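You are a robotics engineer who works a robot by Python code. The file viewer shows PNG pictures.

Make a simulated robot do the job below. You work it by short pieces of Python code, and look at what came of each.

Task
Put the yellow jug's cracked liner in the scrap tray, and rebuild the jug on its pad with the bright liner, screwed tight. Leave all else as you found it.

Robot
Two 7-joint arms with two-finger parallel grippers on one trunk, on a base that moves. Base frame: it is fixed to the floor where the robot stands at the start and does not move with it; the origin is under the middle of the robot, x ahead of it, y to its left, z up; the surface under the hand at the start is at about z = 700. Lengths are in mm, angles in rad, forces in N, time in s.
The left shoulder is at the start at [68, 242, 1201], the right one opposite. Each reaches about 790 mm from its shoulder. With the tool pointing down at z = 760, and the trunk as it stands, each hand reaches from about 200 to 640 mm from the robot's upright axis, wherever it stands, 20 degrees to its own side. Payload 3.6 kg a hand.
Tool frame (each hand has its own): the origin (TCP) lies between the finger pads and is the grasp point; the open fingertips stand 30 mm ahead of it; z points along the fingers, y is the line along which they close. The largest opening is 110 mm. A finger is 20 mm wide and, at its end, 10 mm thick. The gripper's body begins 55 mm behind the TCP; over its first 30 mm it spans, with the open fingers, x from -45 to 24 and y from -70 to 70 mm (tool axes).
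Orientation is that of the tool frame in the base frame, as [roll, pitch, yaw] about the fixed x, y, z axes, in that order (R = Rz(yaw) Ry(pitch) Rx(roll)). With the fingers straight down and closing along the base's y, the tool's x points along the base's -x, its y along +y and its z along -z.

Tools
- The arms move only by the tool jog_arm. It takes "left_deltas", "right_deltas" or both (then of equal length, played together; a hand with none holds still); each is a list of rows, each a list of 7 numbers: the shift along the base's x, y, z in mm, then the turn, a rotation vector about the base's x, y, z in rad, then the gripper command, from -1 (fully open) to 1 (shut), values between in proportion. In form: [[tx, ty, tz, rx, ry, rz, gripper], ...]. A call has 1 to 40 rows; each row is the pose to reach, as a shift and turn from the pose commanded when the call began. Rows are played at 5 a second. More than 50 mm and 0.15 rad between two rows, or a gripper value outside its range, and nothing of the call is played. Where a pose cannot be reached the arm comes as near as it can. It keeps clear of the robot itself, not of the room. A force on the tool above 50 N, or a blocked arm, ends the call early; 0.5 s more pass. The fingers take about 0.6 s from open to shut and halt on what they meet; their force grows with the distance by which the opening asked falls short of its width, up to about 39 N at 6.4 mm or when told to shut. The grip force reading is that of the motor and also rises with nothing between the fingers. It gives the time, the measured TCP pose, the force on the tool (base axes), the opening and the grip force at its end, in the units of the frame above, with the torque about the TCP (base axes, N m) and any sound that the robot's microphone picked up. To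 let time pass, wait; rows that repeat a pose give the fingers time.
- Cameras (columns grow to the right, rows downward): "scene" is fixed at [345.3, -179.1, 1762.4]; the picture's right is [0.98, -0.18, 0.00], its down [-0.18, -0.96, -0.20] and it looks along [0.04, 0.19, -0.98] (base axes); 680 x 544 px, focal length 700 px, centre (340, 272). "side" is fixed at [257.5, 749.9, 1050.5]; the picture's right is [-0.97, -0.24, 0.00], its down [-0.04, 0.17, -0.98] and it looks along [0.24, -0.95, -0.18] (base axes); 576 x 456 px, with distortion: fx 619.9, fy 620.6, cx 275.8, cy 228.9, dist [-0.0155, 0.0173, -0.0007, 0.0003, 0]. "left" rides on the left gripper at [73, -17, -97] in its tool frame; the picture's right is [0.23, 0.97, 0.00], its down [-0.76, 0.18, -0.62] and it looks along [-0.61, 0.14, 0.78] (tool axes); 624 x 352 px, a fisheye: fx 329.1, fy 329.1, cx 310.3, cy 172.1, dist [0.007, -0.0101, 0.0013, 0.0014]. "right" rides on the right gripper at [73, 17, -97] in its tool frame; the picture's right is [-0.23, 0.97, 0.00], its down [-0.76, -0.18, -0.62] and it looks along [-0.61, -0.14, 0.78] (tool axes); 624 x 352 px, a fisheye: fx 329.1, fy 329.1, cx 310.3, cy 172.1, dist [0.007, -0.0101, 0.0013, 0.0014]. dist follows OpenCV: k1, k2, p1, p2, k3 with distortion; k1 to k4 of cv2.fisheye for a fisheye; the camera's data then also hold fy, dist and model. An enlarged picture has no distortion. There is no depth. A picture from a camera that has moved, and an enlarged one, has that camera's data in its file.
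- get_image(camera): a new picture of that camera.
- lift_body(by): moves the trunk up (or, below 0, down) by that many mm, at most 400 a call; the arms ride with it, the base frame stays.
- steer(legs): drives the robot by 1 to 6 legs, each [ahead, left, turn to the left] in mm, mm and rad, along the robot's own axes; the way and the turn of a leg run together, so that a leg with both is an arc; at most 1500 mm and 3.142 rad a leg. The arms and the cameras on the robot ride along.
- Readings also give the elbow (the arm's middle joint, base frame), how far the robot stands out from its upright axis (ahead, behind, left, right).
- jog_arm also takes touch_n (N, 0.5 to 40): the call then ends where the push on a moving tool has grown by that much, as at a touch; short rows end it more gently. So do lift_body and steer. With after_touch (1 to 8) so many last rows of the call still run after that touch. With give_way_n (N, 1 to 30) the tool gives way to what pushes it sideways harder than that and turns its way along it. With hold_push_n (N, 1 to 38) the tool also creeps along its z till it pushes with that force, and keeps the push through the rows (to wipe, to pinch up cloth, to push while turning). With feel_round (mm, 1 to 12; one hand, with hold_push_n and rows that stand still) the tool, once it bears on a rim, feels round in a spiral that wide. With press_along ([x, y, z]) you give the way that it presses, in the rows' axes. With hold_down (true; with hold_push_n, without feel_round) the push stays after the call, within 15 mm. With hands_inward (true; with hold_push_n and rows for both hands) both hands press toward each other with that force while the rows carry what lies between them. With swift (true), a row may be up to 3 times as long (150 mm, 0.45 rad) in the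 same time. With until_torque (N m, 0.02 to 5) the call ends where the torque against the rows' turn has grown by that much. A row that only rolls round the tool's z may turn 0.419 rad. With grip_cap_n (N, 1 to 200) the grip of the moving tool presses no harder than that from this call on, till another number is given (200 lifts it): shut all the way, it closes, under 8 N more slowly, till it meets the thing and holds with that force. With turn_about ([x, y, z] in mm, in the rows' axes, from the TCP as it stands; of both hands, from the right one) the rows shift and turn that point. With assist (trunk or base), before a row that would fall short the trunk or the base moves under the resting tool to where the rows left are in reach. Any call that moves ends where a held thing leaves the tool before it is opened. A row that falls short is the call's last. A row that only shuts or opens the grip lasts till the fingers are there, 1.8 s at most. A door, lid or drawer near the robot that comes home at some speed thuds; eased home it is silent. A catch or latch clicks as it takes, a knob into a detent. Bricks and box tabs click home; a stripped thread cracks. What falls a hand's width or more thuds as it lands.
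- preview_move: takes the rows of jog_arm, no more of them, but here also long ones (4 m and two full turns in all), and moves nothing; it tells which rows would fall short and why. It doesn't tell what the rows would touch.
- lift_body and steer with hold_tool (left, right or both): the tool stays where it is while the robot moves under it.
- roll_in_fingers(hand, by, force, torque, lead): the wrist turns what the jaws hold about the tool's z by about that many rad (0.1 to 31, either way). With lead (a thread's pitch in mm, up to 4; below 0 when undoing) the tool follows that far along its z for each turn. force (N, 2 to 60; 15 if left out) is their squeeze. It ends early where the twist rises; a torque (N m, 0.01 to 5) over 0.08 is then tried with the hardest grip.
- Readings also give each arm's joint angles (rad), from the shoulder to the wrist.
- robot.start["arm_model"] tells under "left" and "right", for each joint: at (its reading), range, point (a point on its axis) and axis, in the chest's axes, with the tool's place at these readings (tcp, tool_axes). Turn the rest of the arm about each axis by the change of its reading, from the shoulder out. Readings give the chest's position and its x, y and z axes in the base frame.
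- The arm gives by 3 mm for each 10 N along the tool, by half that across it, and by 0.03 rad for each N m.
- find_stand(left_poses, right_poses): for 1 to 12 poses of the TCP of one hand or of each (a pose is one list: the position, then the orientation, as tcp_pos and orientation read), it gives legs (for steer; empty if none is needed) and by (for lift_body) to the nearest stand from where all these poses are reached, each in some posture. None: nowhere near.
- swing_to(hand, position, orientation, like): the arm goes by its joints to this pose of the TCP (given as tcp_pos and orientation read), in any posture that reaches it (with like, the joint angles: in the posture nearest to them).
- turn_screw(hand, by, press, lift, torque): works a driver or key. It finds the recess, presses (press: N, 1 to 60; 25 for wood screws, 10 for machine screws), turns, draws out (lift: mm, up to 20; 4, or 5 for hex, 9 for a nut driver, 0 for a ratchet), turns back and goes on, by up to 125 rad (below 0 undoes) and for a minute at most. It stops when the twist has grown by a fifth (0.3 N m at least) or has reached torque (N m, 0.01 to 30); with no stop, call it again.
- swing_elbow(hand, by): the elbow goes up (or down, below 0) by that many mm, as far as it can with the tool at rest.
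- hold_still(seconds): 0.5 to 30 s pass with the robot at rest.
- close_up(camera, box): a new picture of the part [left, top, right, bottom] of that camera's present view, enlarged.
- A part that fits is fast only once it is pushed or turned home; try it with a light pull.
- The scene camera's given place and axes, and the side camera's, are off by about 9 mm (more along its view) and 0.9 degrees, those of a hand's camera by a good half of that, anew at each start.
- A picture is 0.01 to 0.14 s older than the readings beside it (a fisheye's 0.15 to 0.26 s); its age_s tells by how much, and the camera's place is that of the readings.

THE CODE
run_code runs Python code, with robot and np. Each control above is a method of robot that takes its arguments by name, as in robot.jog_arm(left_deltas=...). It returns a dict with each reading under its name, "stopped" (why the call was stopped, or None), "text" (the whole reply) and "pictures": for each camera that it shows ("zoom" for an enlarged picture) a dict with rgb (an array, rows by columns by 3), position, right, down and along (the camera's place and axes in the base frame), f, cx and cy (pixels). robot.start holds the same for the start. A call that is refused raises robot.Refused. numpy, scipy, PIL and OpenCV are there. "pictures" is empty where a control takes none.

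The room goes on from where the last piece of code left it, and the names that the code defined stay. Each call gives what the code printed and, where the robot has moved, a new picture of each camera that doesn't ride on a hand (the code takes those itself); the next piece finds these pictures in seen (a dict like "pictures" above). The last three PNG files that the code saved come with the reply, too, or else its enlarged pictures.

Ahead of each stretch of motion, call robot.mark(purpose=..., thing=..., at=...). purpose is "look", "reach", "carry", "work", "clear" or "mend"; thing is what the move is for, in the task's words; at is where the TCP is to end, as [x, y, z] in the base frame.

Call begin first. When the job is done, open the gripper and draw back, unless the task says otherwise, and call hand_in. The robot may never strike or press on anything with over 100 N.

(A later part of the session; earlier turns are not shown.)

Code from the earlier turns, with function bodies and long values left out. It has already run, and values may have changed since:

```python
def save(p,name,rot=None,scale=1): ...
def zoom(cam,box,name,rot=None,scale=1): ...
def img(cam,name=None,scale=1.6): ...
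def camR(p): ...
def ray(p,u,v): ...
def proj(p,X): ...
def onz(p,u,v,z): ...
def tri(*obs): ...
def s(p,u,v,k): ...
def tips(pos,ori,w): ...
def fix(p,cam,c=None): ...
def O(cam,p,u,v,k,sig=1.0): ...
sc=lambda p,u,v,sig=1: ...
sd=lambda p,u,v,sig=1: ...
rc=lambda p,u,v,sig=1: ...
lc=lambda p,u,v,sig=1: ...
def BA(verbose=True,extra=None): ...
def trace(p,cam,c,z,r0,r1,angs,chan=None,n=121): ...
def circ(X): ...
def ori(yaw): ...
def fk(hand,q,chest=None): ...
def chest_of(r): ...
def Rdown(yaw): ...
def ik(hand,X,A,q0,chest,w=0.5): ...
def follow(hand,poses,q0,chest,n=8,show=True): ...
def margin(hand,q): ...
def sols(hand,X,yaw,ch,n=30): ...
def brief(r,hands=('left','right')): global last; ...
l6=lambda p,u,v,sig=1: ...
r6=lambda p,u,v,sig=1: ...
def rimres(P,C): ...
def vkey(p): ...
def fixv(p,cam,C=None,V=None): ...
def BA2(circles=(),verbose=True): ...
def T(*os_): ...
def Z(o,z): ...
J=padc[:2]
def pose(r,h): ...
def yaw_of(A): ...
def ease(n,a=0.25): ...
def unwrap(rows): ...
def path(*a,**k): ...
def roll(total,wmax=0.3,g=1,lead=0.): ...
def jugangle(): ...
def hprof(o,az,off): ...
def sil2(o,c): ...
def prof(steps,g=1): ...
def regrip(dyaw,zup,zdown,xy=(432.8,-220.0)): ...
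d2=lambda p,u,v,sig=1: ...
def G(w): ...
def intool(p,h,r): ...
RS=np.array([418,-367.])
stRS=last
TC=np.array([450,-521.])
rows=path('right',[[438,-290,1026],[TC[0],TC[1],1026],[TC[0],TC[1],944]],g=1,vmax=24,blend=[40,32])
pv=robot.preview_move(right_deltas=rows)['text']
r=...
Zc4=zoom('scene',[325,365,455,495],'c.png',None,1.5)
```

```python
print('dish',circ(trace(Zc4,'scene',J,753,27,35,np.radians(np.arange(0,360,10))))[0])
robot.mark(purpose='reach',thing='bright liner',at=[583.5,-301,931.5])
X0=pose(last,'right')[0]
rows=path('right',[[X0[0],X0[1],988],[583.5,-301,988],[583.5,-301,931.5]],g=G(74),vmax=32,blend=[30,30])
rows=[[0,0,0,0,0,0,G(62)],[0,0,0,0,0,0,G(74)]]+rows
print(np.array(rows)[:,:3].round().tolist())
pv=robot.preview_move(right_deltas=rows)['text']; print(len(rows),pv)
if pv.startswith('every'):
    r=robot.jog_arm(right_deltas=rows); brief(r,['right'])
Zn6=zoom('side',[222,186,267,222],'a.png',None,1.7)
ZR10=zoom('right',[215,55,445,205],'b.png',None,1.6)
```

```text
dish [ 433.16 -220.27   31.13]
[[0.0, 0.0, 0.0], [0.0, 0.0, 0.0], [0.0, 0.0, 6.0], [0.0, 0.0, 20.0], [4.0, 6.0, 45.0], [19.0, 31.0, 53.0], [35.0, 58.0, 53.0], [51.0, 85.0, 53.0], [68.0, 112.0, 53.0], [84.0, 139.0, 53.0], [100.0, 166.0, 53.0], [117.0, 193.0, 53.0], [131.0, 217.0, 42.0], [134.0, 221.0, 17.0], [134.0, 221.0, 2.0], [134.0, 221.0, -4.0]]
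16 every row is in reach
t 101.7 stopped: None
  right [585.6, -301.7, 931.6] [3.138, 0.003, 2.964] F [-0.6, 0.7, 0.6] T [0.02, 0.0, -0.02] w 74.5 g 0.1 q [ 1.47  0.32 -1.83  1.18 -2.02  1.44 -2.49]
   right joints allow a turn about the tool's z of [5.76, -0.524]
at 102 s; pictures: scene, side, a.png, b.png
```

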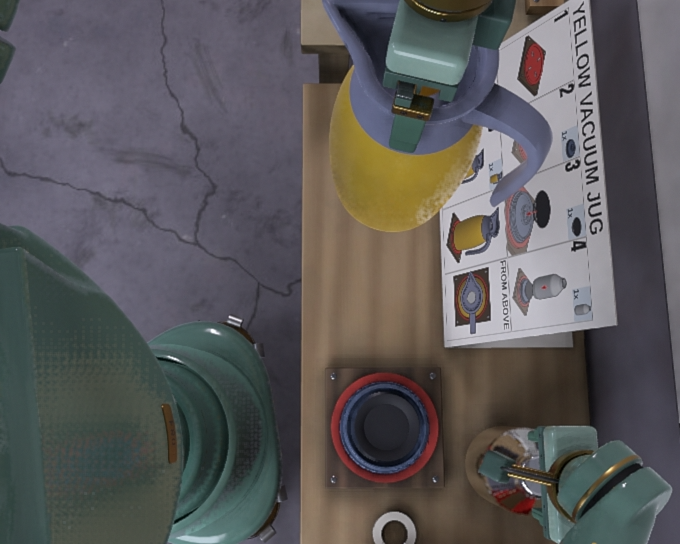

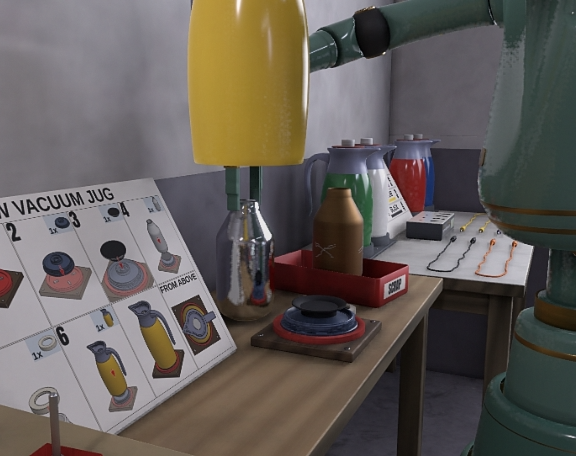

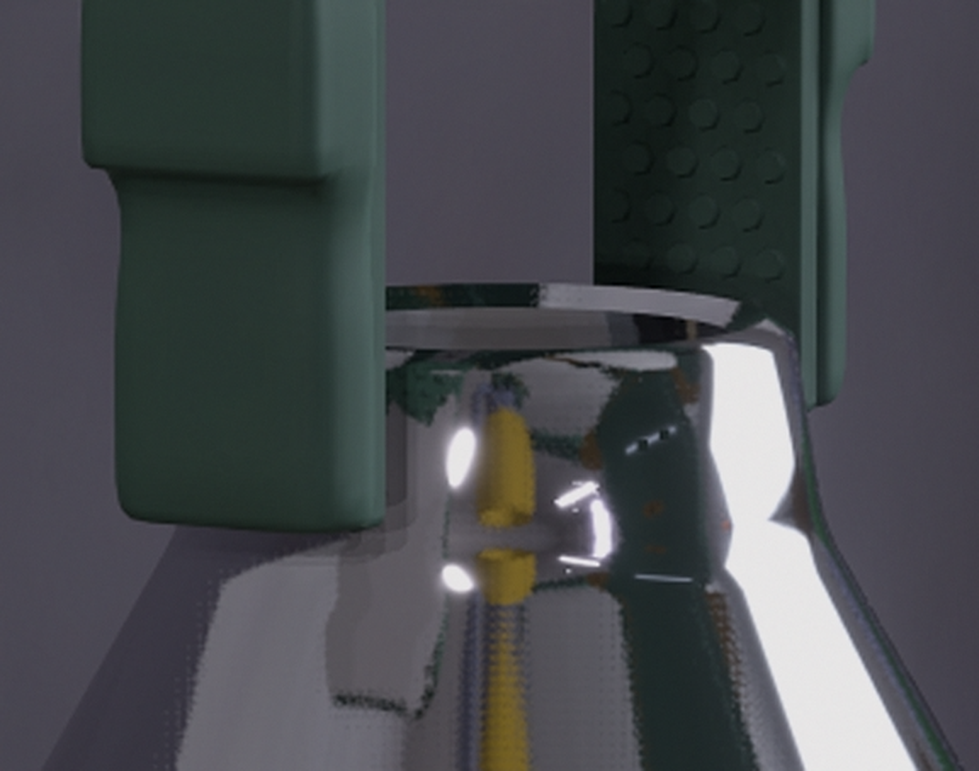

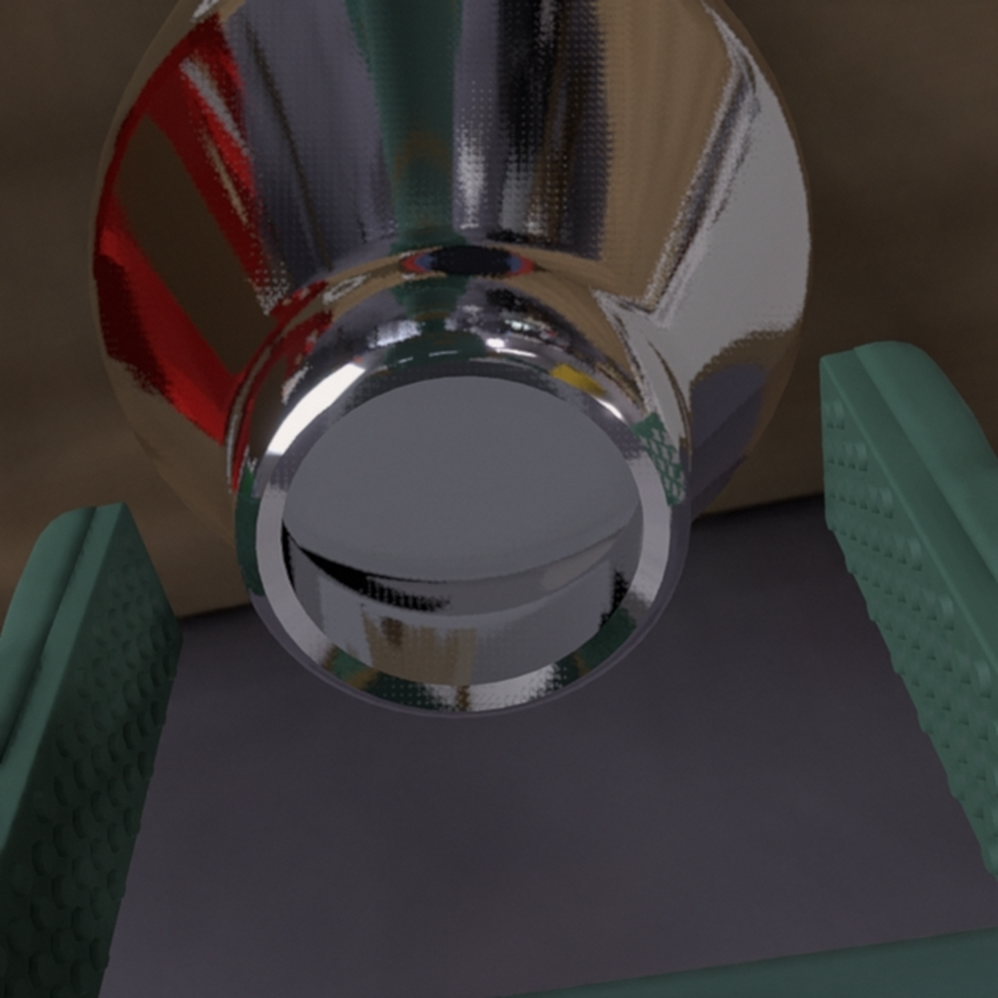

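```python
d=[-0.2,-2.0,-1.2]
r=robot.jog_arm(right_deltas=[[*d,0,0,0,G(64)],[*d,0,0,0,G(58)],[*d,0,0,0,1],[*d,0,0,0,1]],grip_cap_n=26); brief(r,['right']); stNew=r
Znew=zoom('right',[215,55,445,205],'a.png',None,1.6)
if 45<r['right_width']<56 and r['right_finger_force']>15:
    robot.mark(purpose='carry',thing='bright liner onto the cushion',at=[433.6,-221.8,985.5])
    X0=pose(last,'right')[0]
    rows=path('right',[[X0[0],X0[1],1020],[433.6,-221.8,1020],[433.6,-221.8,1000]],g=1,vmax=20,blend=[40,18])
    print(np.array(rows)[:,:3].round().tolist())
    pv=robot.preview_move(right_deltas=rows)['text']; print(len(rows),pv)
    if pv.startswith('every'):
        r=robot.jog_arm(right_deltas=rows); brief(r,['right'])
    Zb4=zoom('side',[280,275,360,345],'b.png',None,1.7)
    Znew2=zoom('right',[215,55,445,205],'c.png',None,1.6)
```

```text
t 103.5 stopped: None
  right [584.2, -303.2, 930.7] [3.14, -0.002, 2.966] F [0.1, 0.3, -0.3] T [-0.01, 0.06, 0.0] w 52.8 g 22.3 q [ 1.47  0.32 -1.84  1.18 -2.02  1.44 -2.5 ]
   right joints allow a turn about the tool's z of [5.76, -0.524]
[[0.0, 0.0, 3.0], [0.0, 0.0, 10.0], [0.0, 0.0, 23.0], [0.0, 0.0, 42.0], [-1.0, 0.0, 61.0], [-8.0, 4.0, 78.0], [-23.0, 12.0, 88.0], [-40.0, 22.0, 89.0], [-57.0, 31.0, 89.0], [-74.0, 40.0, 89.0], [-91.0, 49.0, 89.0], [-109.0, 59.0, 89.0], [-126.0, 68.0, 89.0], [-141.0, 76.0, 88.0], [-150.0, 81.0, 79.0], [-151.0, 81.0, 72.0], [-151.0, 81.0, 69.0]]
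17 every row is in reach
t 107.2 stopped: None
  right [432.8, -221.1, 999.6] [-3.142, 0.004, 2.967] F [-0.6, -0.3, -2.3] T [0.01, -0.01, 0.0] w 52.8 g 22.7 q [ 1.59  0.34 -1.81  1.86 -2.17  1.59 -1.9 ]
   right joints allow a turn about the tool's z of [5.411, -1.222]
at 107 s; pictures: scene, side, a.png, b.png, c.png
```

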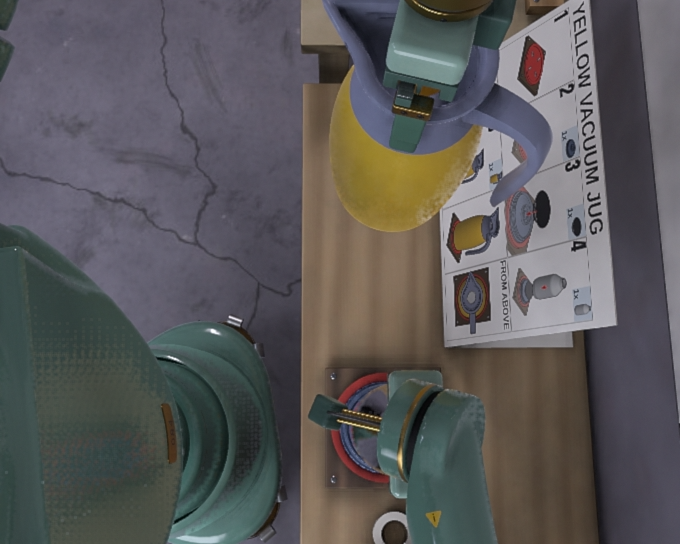

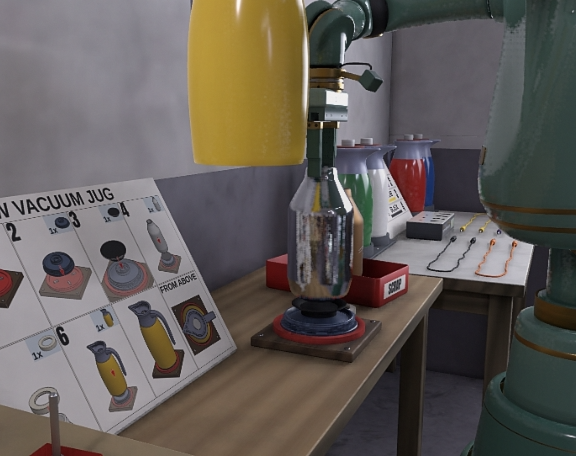

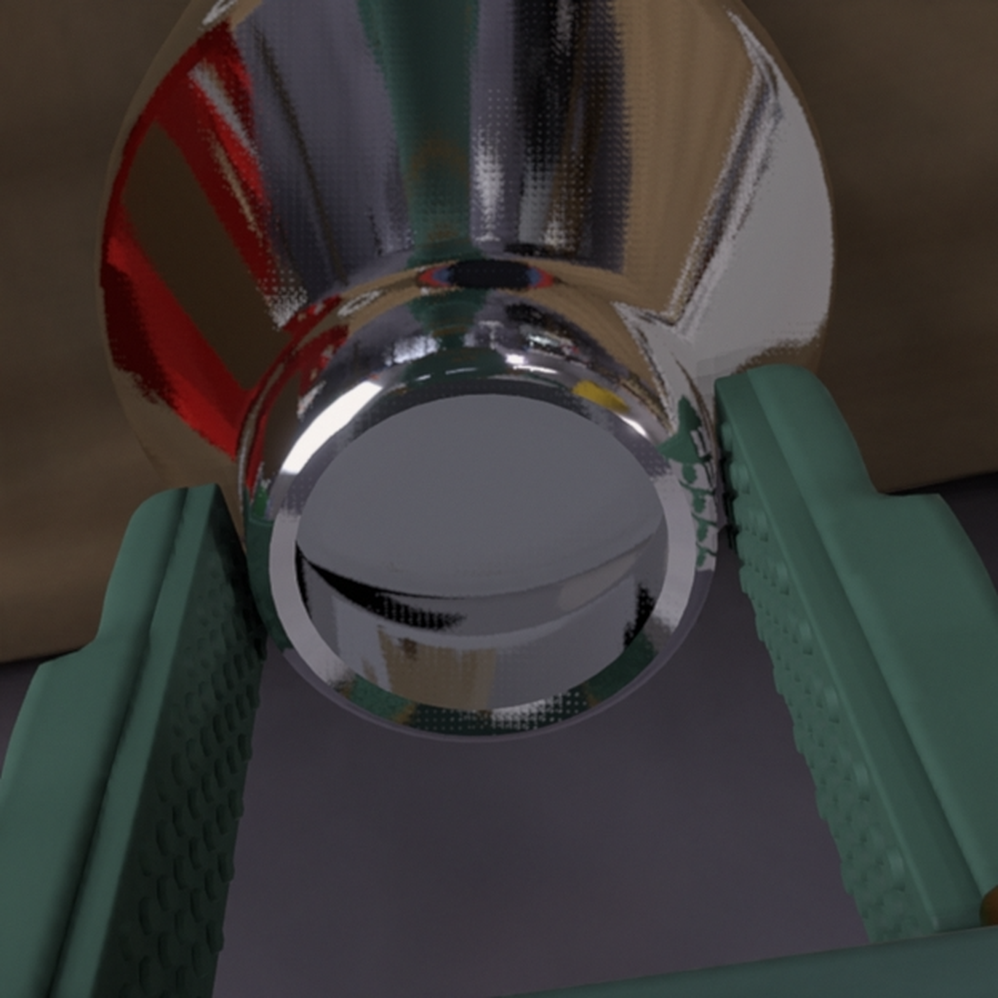

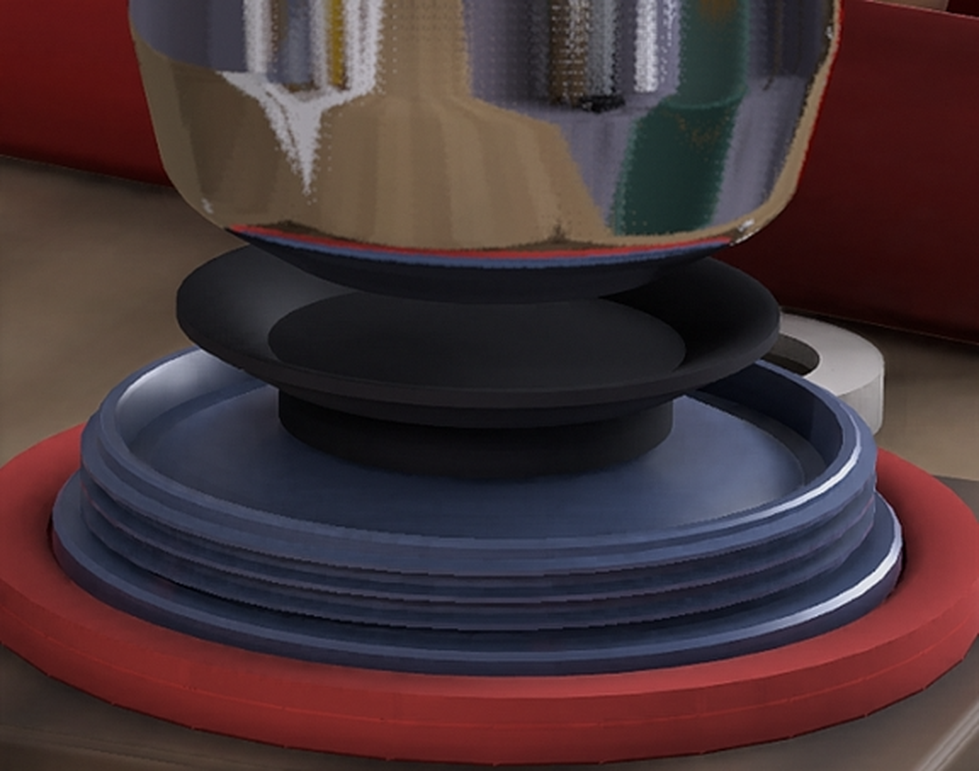

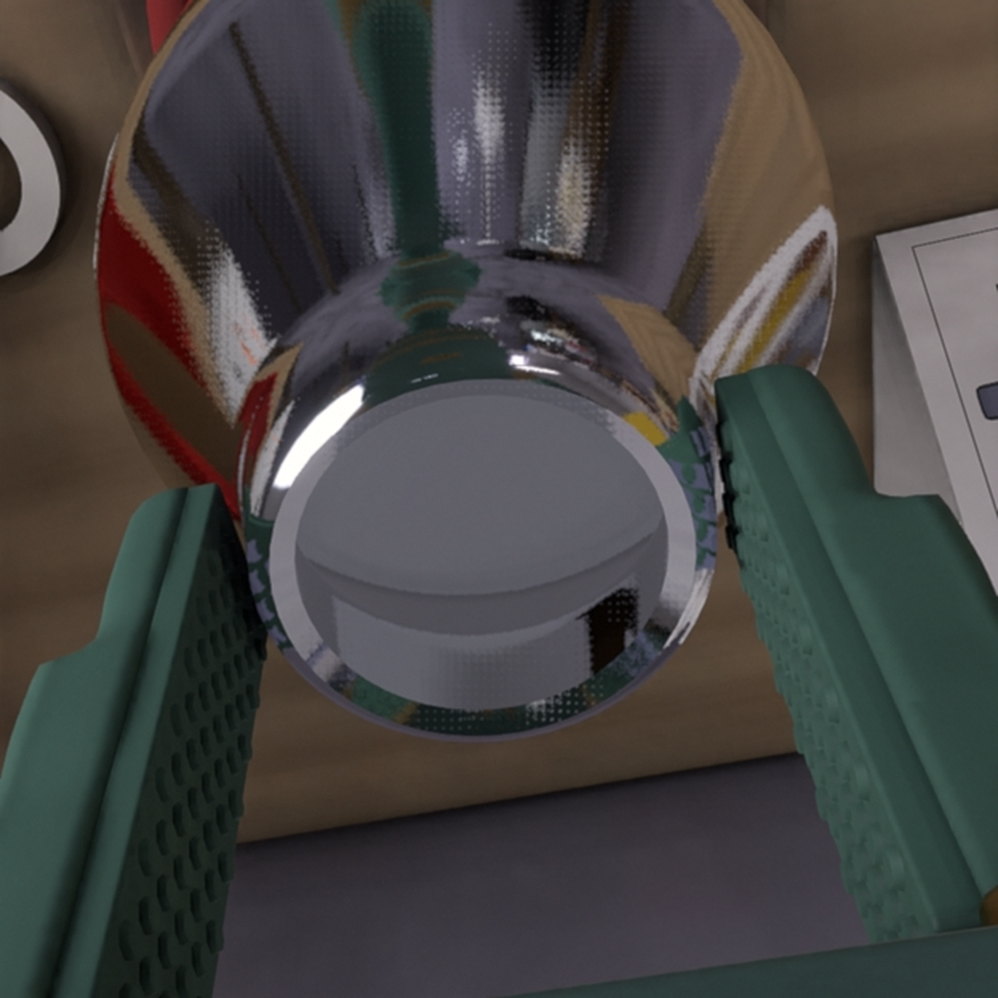

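```python
Zc5=zoom('scene',[325,365,455,495],'a.png',None,1.5)
ZL6=zoom('left',[85,0,235,100],'b.png',None,1.6)
Zo3=zoom('side',[270,160,375,345],'c.png',None,2)
```

```text
at 107 s; pictures: a.png, b.png, c.png
```

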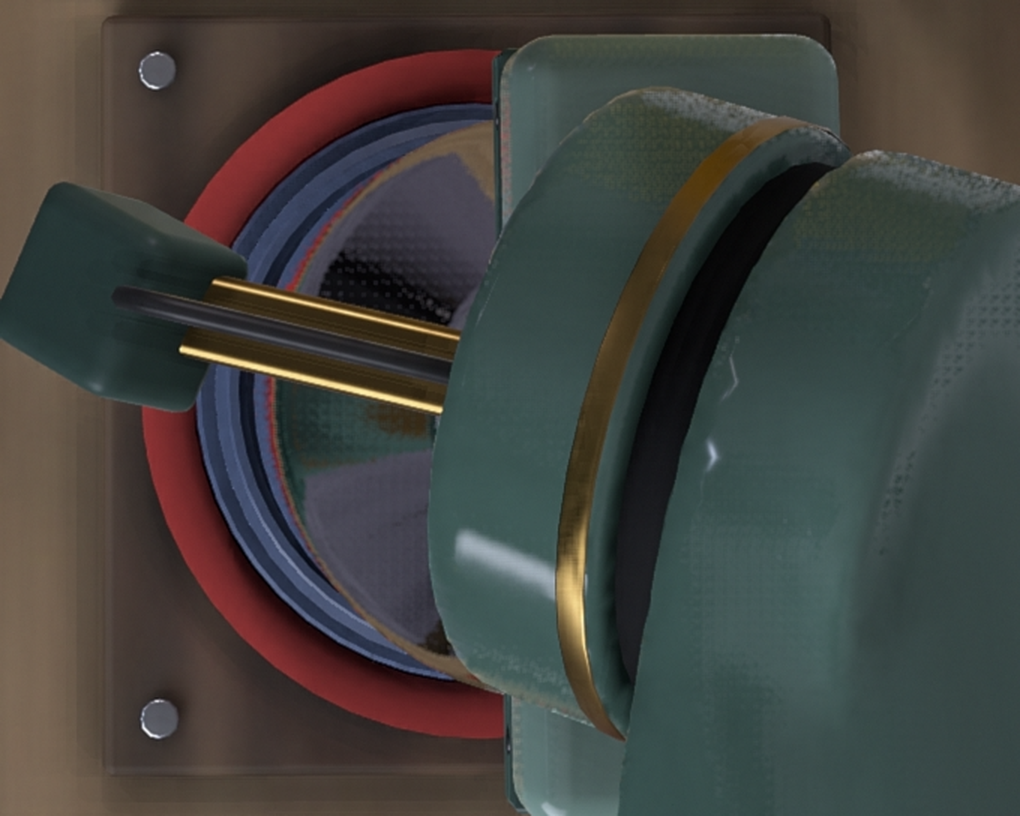

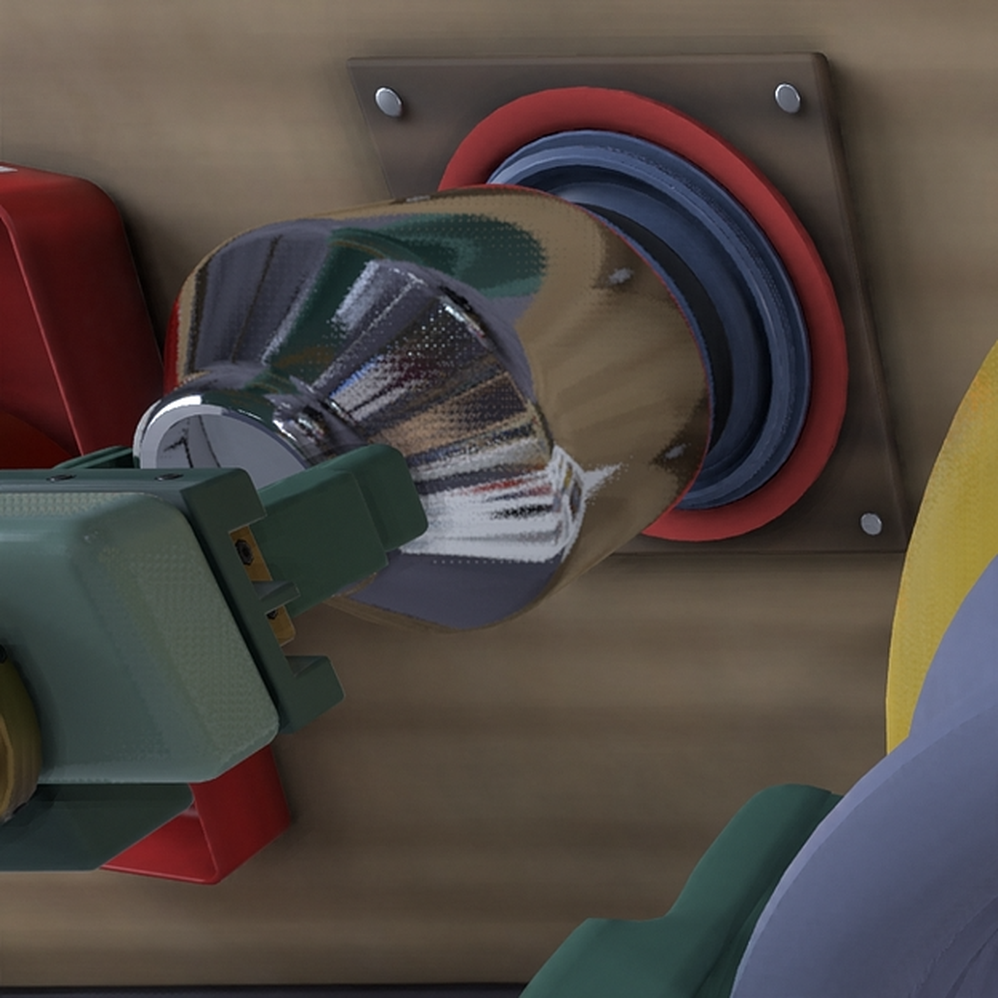

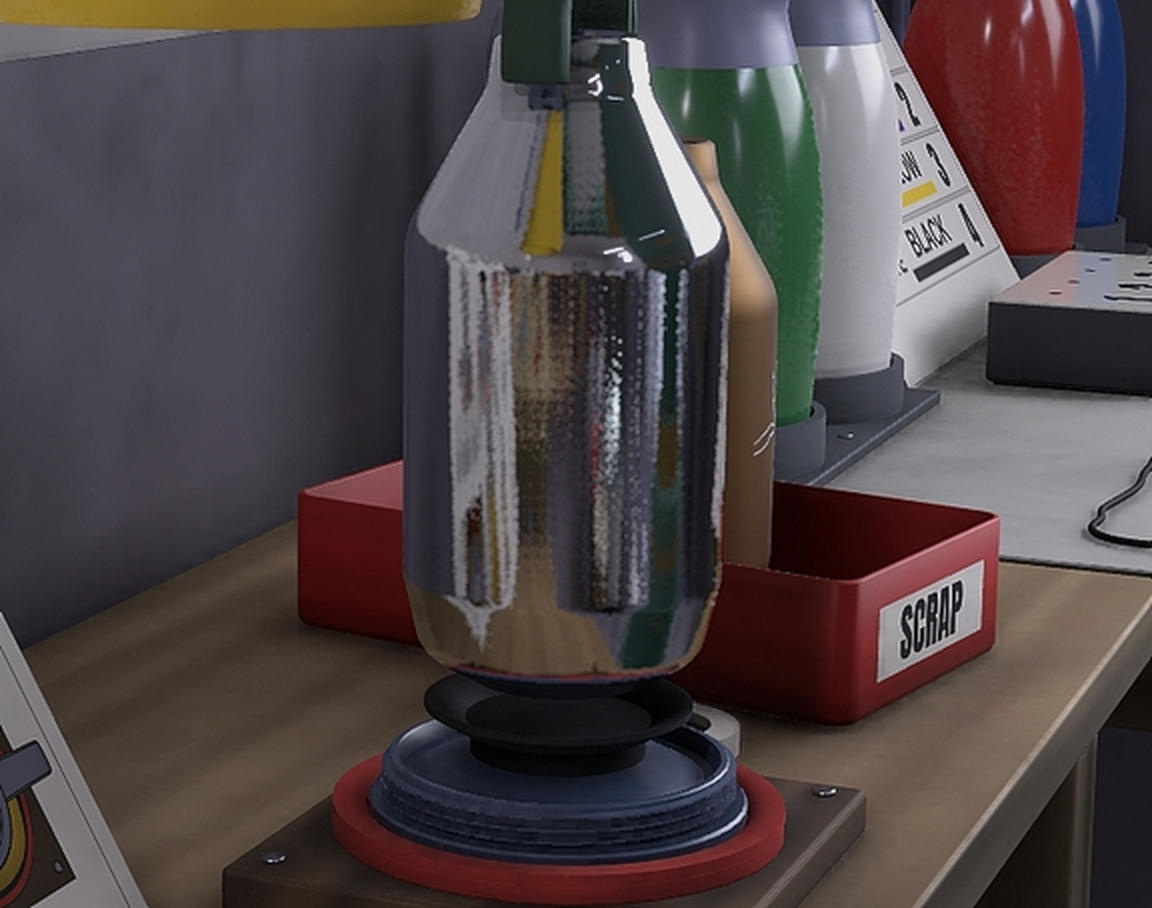

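```python
rows=[[0.3*min(1,z/6),-0.6*min(1,z/6),-z,0,0,0,1] for z in (3,7,10,12,13.3,14.5,15.7,17,18.3)]
r=robot.jog_arm(right_deltas=rows,touch_n=3); brief(r,['right']); stSet=r
Zo4=zoom('side',[270,165,375,350],'a.png',None,2)
Zb5=zoom('side',[280,285,360,345],'b.png',None,1.7)
Zn7=zoom('side',[297,160,345,198],'c.png',None,1.7)
```

```text
t 109.5 stopped: stopped in row 9 (right hand): the force on the tool changed by as much as was asked; the commanded pose now lies on the row's line, as far along as the tool got
  right [432.7, -221.2, 985.2] [3.14, 0.004, 2.967] F [-0.2, -0.5, -1.1] T [0.01, -0.06, 0.01] w 52.8 g 22.5 q [ 1.56  0.34 -1.83  1.84 -2.19  1.57 -1.89]
   right joints allow a turn about the tool's z of [5.236, -1.222]
   stopped in row 9 (right hand) the force on the tool changed by as much as was asked; the commanded pose now lies on the row's line, as far along as the tool got
at 110 s; pictures: scene, side, a.png, b.png, c.png
```

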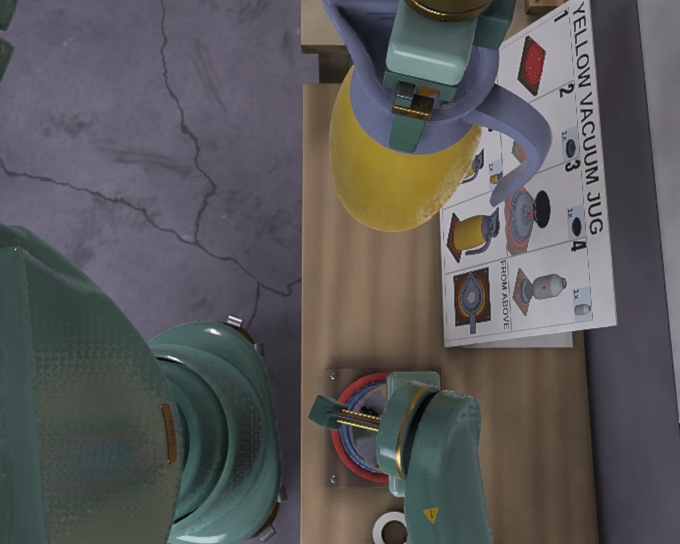

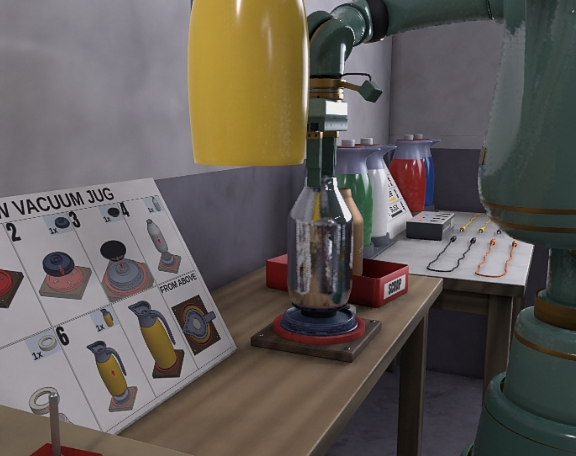

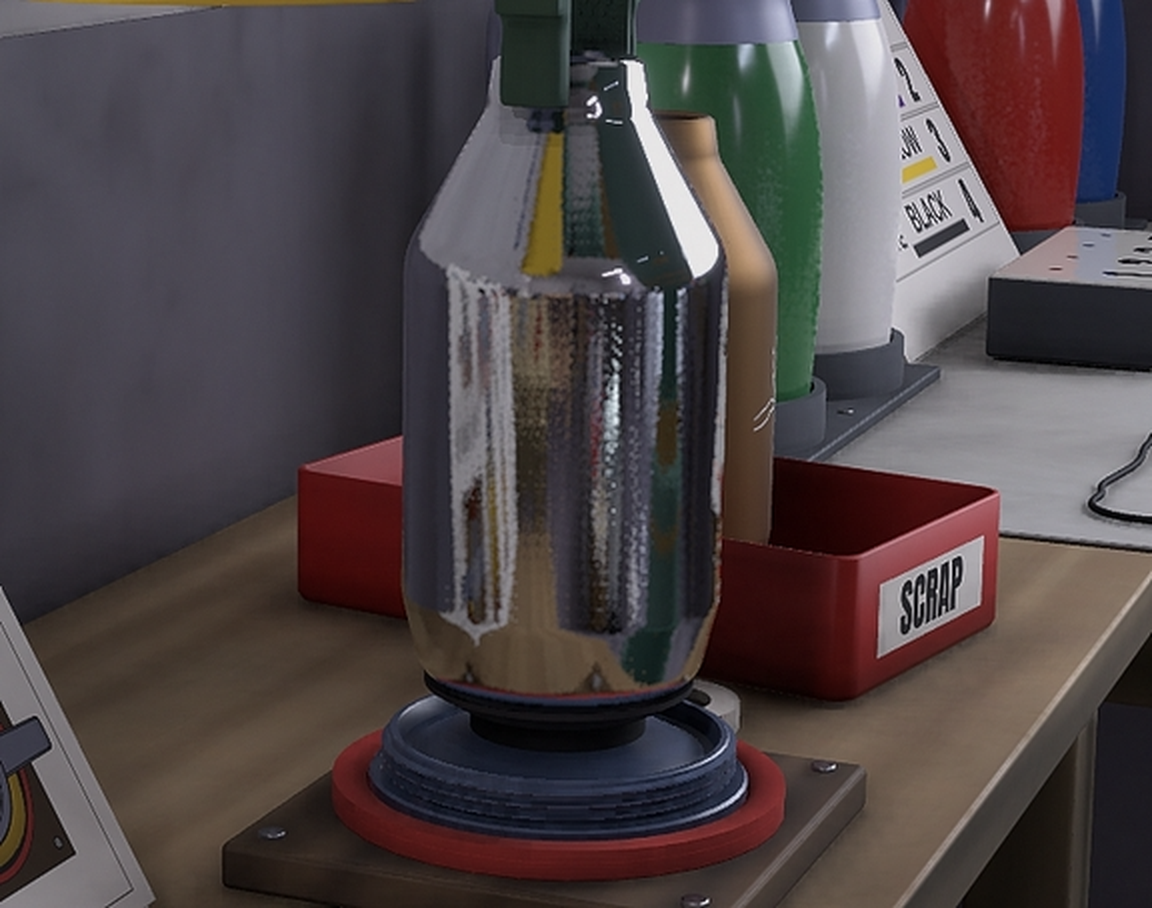

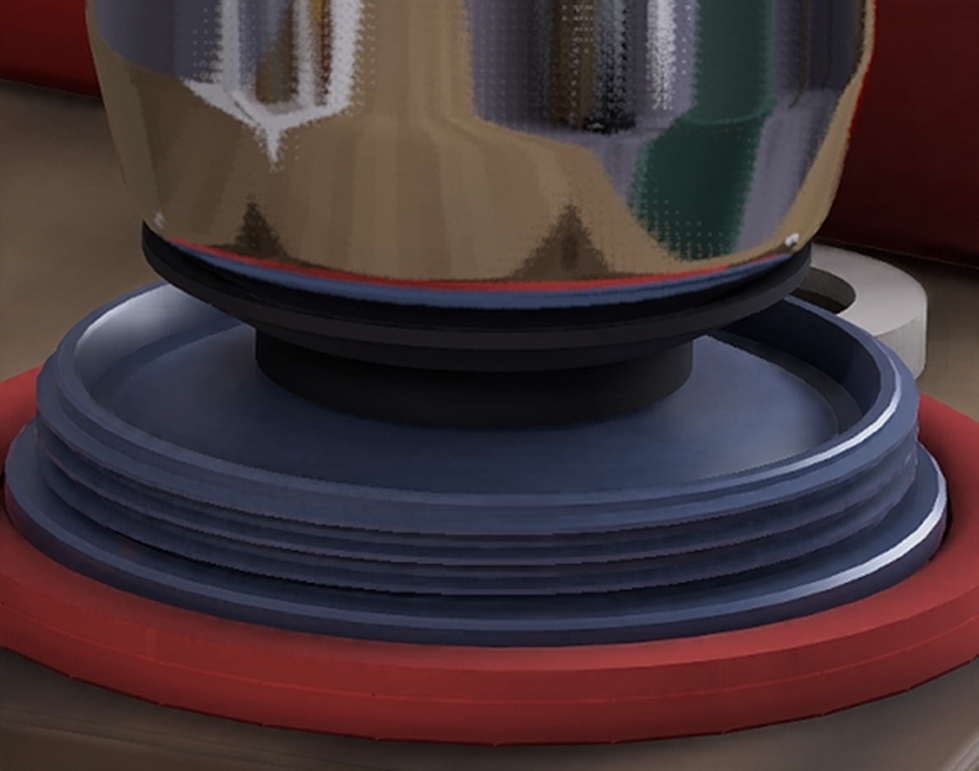

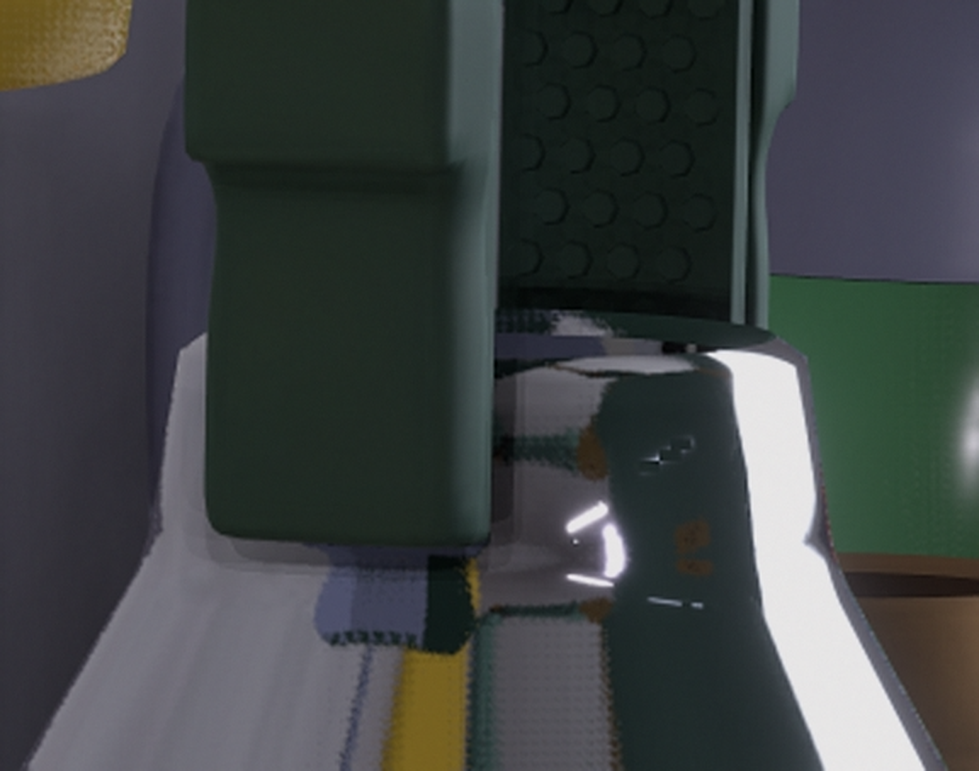

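```python
Zrs=zoom('scene',[365,500,425,544],'a.png',None,1)
print(circ(trace(Zrs,'scene',RS,710,15,23,np.radians(np.arange(0,190,10))))[0],circ(trace(Zrs,'scene',RS,710,26,35,np.radians(np.arange(0,100,10))))[0])
X,A,pts=fk('right',stRS['right_joint angles'],chest_of(stRS)); print(X,pts.round())
for a,b in [(3,4),(4,5),(5,6)]:
    best=1e9
    for t in np.linspace(0,1,21):
        Q=pts[a]+(pts[b]-pts[a])*t
        for z in range(703,917,6):
            rr=np.interp(z,[703,845,900,916],[53,53,27,24]); best=min(best,np.hypot(np.linalg.norm(Q[:2]-TC)-rr,Q[2]-z))
    print(a,b,round(best))
```

```text
[ 419.37 -367.06   18.72] [ 420.43 -361.61   24.14]
[ 420.39 -369.09  730.61] [[  92. -353. 1281.]
 [  92. -421. 1282.]
 [ 158. -469. 1236.]
 [ 318. -559. 1114.]
 [ 364. -510. 1044.]
 [ 420. -369.  921.]
 [ 420. -369.  866.]]
3 4 145
4 5 102
5 6 105
at 110 s; pictures: a.png
```

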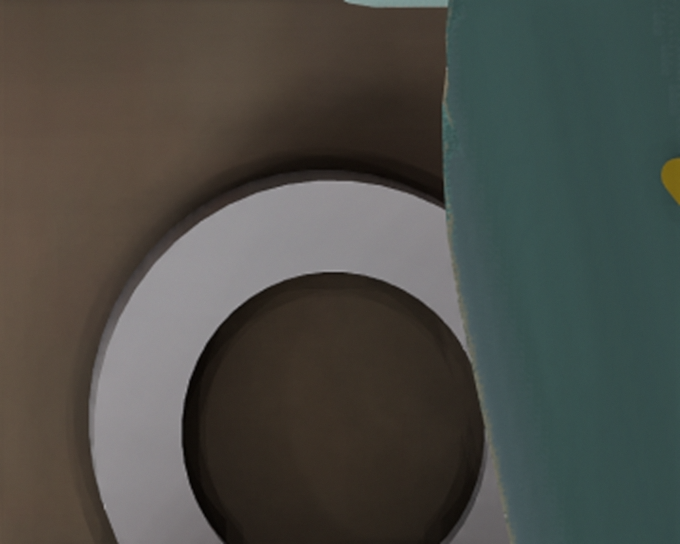

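```python
robot.mark(purpose='reach',thing='seal ring',at=[419,-368,731])
X0=pose(last,'right')[0]
rows=path('right',[[X0[0],X0[1],1035],[419,-368,1035],[419,-368,734]],g=G(72),vmax=34,blend=[35,85])
rows=[[0,0,0,0,0,0,G(60)],[0,0,0,0,0,0,G(72)]]+rows
print(np.array(rows)[:,:3].round().tolist())
pv=robot.preview_move(right_deltas=rows)['text']; print(len(rows),pv)
if pv.startswith('every'):
    r=robot.jog_arm(right_deltas=rows); brief(r,['right'])
ZR11=zoom('right',[215,55,445,205],'a.png',None,1.6)
Zn8=zoom('side',[297,160,345,198],'b.png',None,1.7)
Zc6=zoom('scene',[325,365,455,495],'c.png',None,1.5)
for z in (709,710,711): print(z,circ(trace(ZR11,'right',(419,-368),z,26,35,np.radians(np.arange(-60,51,10))))[0],circ(trace(ZR11,'right',(419,-368),z,14,24,np.radians(np.arange(90,261,10))))[0])
print(intool(ZR11,'right',last))
```

```text
[[0.0, 0.0, 0.0], [0.0, 0.0, 0.0], [0.0, 0.0, 5.0], [-0.0, -0.0, 16.0], [-0.0, -5.0, 36.0], [-3.0, -29.0, 49.0], [-6.0, -61.0, 50.0], [-9.0, -93.0, 48.0], [-11.0, -122.0, 35.0], [-13.0, -140.0, 8.0], [-14.0, -146.0, -24.0], [-14.0, -147.0, -56.0], [-14.0, -147.0, -88.0], [-14.0, -147.0, -121.0], [-14.0, -147.0, -153.0], [-14.0, -147.0, -186.0], [-14.0, -147.0, -214.0], [-14.0, -147.0, -235.0], [-14.0, -147.0, -246.0], [-14.0, -147.0, -251.0]]
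20 every row is in reach
t 114.4 stopped: None
  right [418.7, -368.0, 732.3] [3.14, 0.004, 2.967] F [-0.2, 0.8, -0.3] T [0.02, 0.01, 0.02] w 71.6 g 0.0 q [ 1.07  0.53 -2.    1.44 -2.37  1.   -2.01]
   right joints allow a turn about the tool's z of [5.411, -1.222]
709 [ 418.85 -366.05   29.12] [ 418.19 -365.9    18.08]
710 [ 418.12 -365.86   28.95] [ 417.53 -365.66   17.89]
711 [ 417.63 -365.72   28.63] [ 416.87 -365.46   17.68]
(array([ 73.47,  18.2 , -97.57]), array([-38.45,  -0.  , 103.21]))
at 114 s; pictures: scene, side, a.png, b.png, c.png
```

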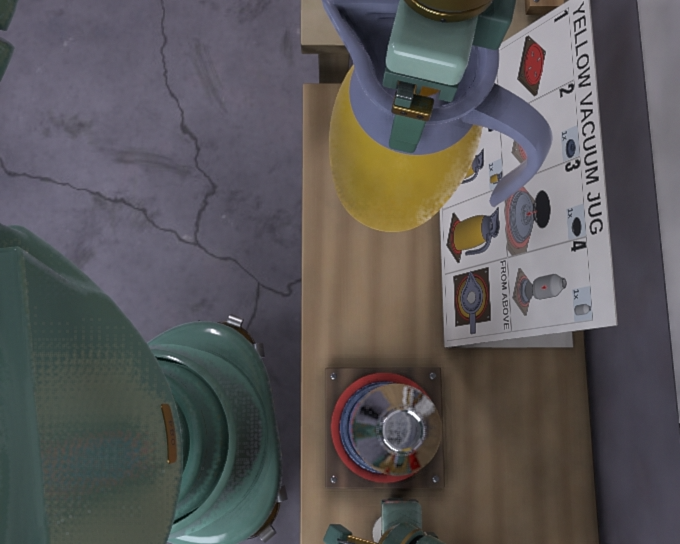

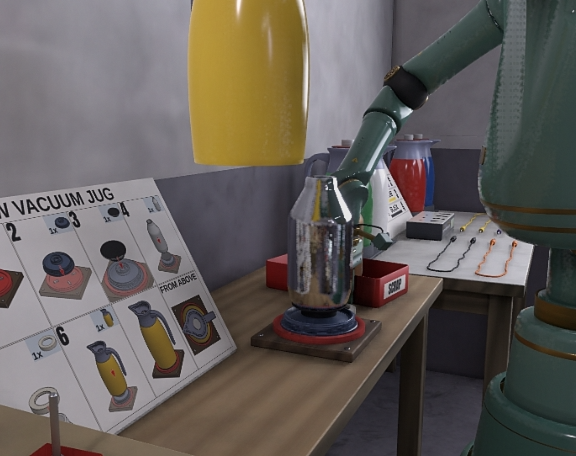

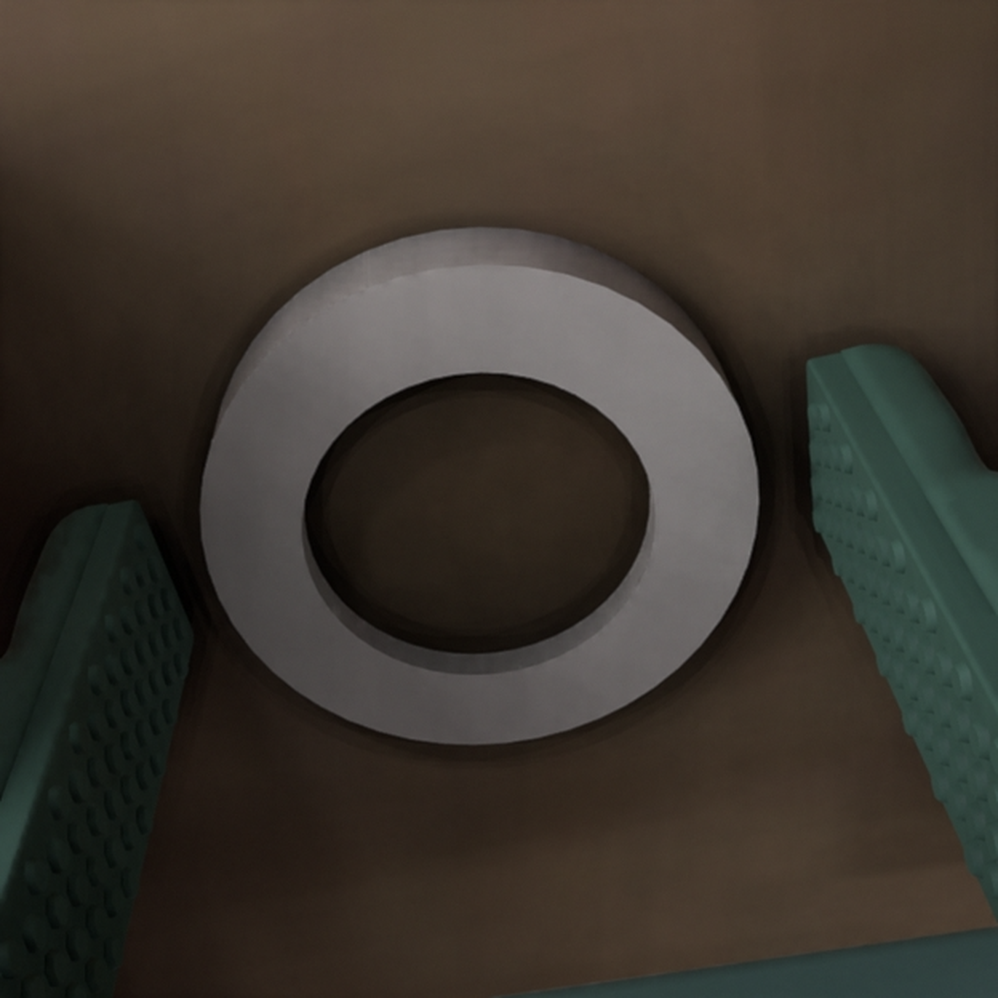

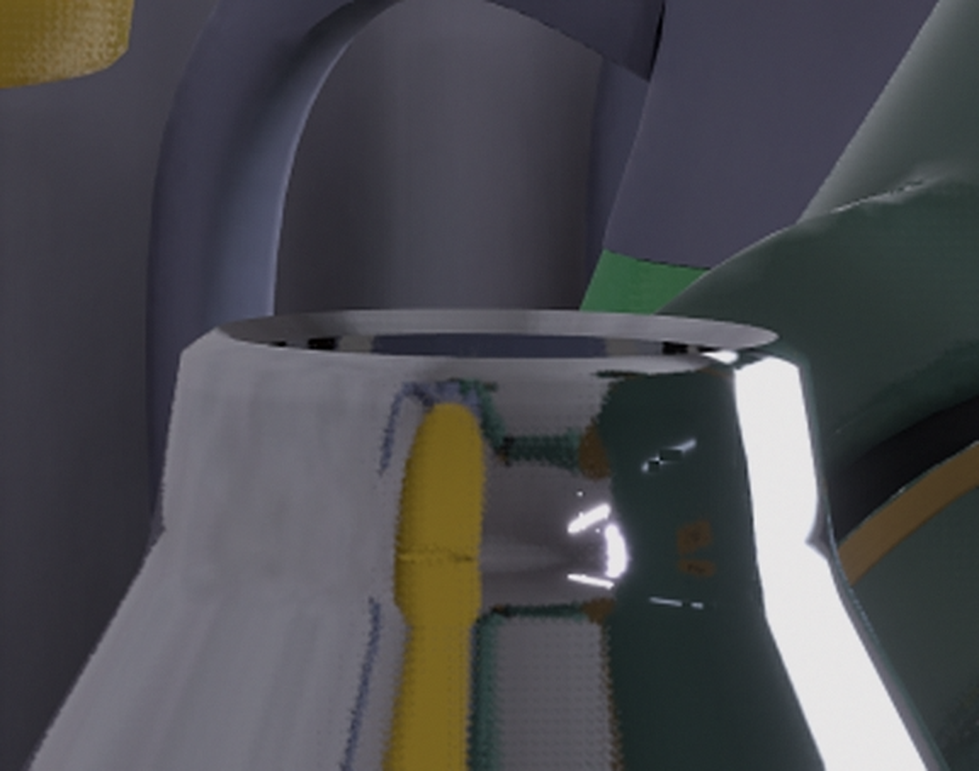

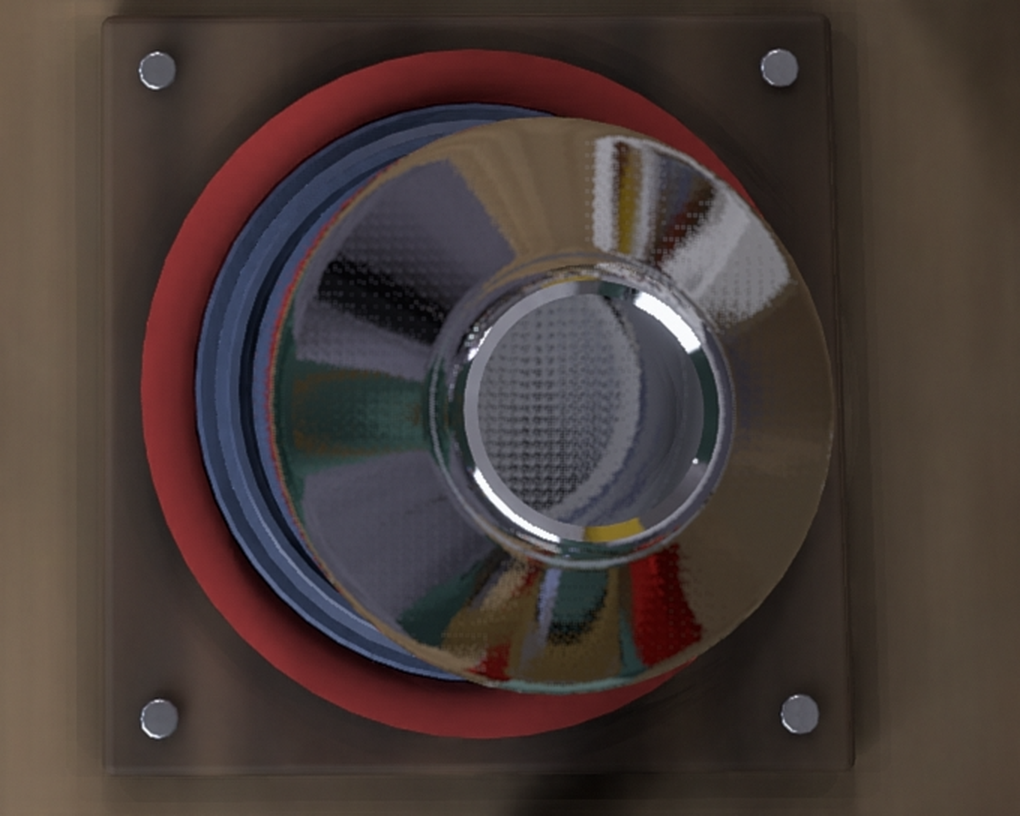

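```python
d=[-1,0.2,-2.6]
r=robot.jog_arm(right_deltas=[[*d,0,0,0,G(68)],[*d,0,0,0,G(64)],[*d,0,0,0,1],[*d,0,0,0,1]],grip_cap_n=12); brief(r,['right'])
if 55<r['right_width']<62 and r['right_finger_force']>6:
    robot.mark(purpose='carry',thing='seal ring onto the bright liner',at=[432.7,-221,991])
    X0=pose(last,'right')[0]
    rows=path('right',[[X0[0],X0[1],1032],[432.8,-221,1032],[432.8,-221,1004]],g=1,vmax=34,blend=[85,26])
    pv=robot.preview_move(right_deltas=rows)['text']; print(len(rows),pv)
    if pv.startswith('every'):
        r=robot.jog_arm(right_deltas=rows); brief(r,['right'])
ZR12=zoom('right',[215,55,445,205],'a.png',None,1.6)
Zn9=zoom('side',[297,155,345,193],'b.png',None,1.7)
ZL7=zoom('left',[85,10,155,80],'c.png',None,1.6)
```

```text
t 115.9 stopped: None
  right [418.6, -368.3, 730.0] [-3.141, 0.0, 2.966] F [-0.6, -0.9, 2.1] T [-0.04, 0.01, -0.04] w 58.8 g 11.3 q [ 1.07  0.52 -2.    1.43 -2.37  1.   -2.01]
   right joints allow a turn about the tool's z of [5.411, -1.222]
17 every row is in reach
t 119.7 stopped: None
  right [432.3, -219.7, 1003.3] [-3.139, 0.0, 2.966] F [-0.2, -0.5, 0.5] T [-0.01, 0.0, -0.02] w 58.8 g 10.7 q [ 1.62  0.33 -1.83  1.86 -2.14  1.58 -1.9 ]
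   right joints allow a turn about the tool's z of [5.411, -1.222]
at 120 s; pictures: scene, side, a.png, b.png, c.png
```

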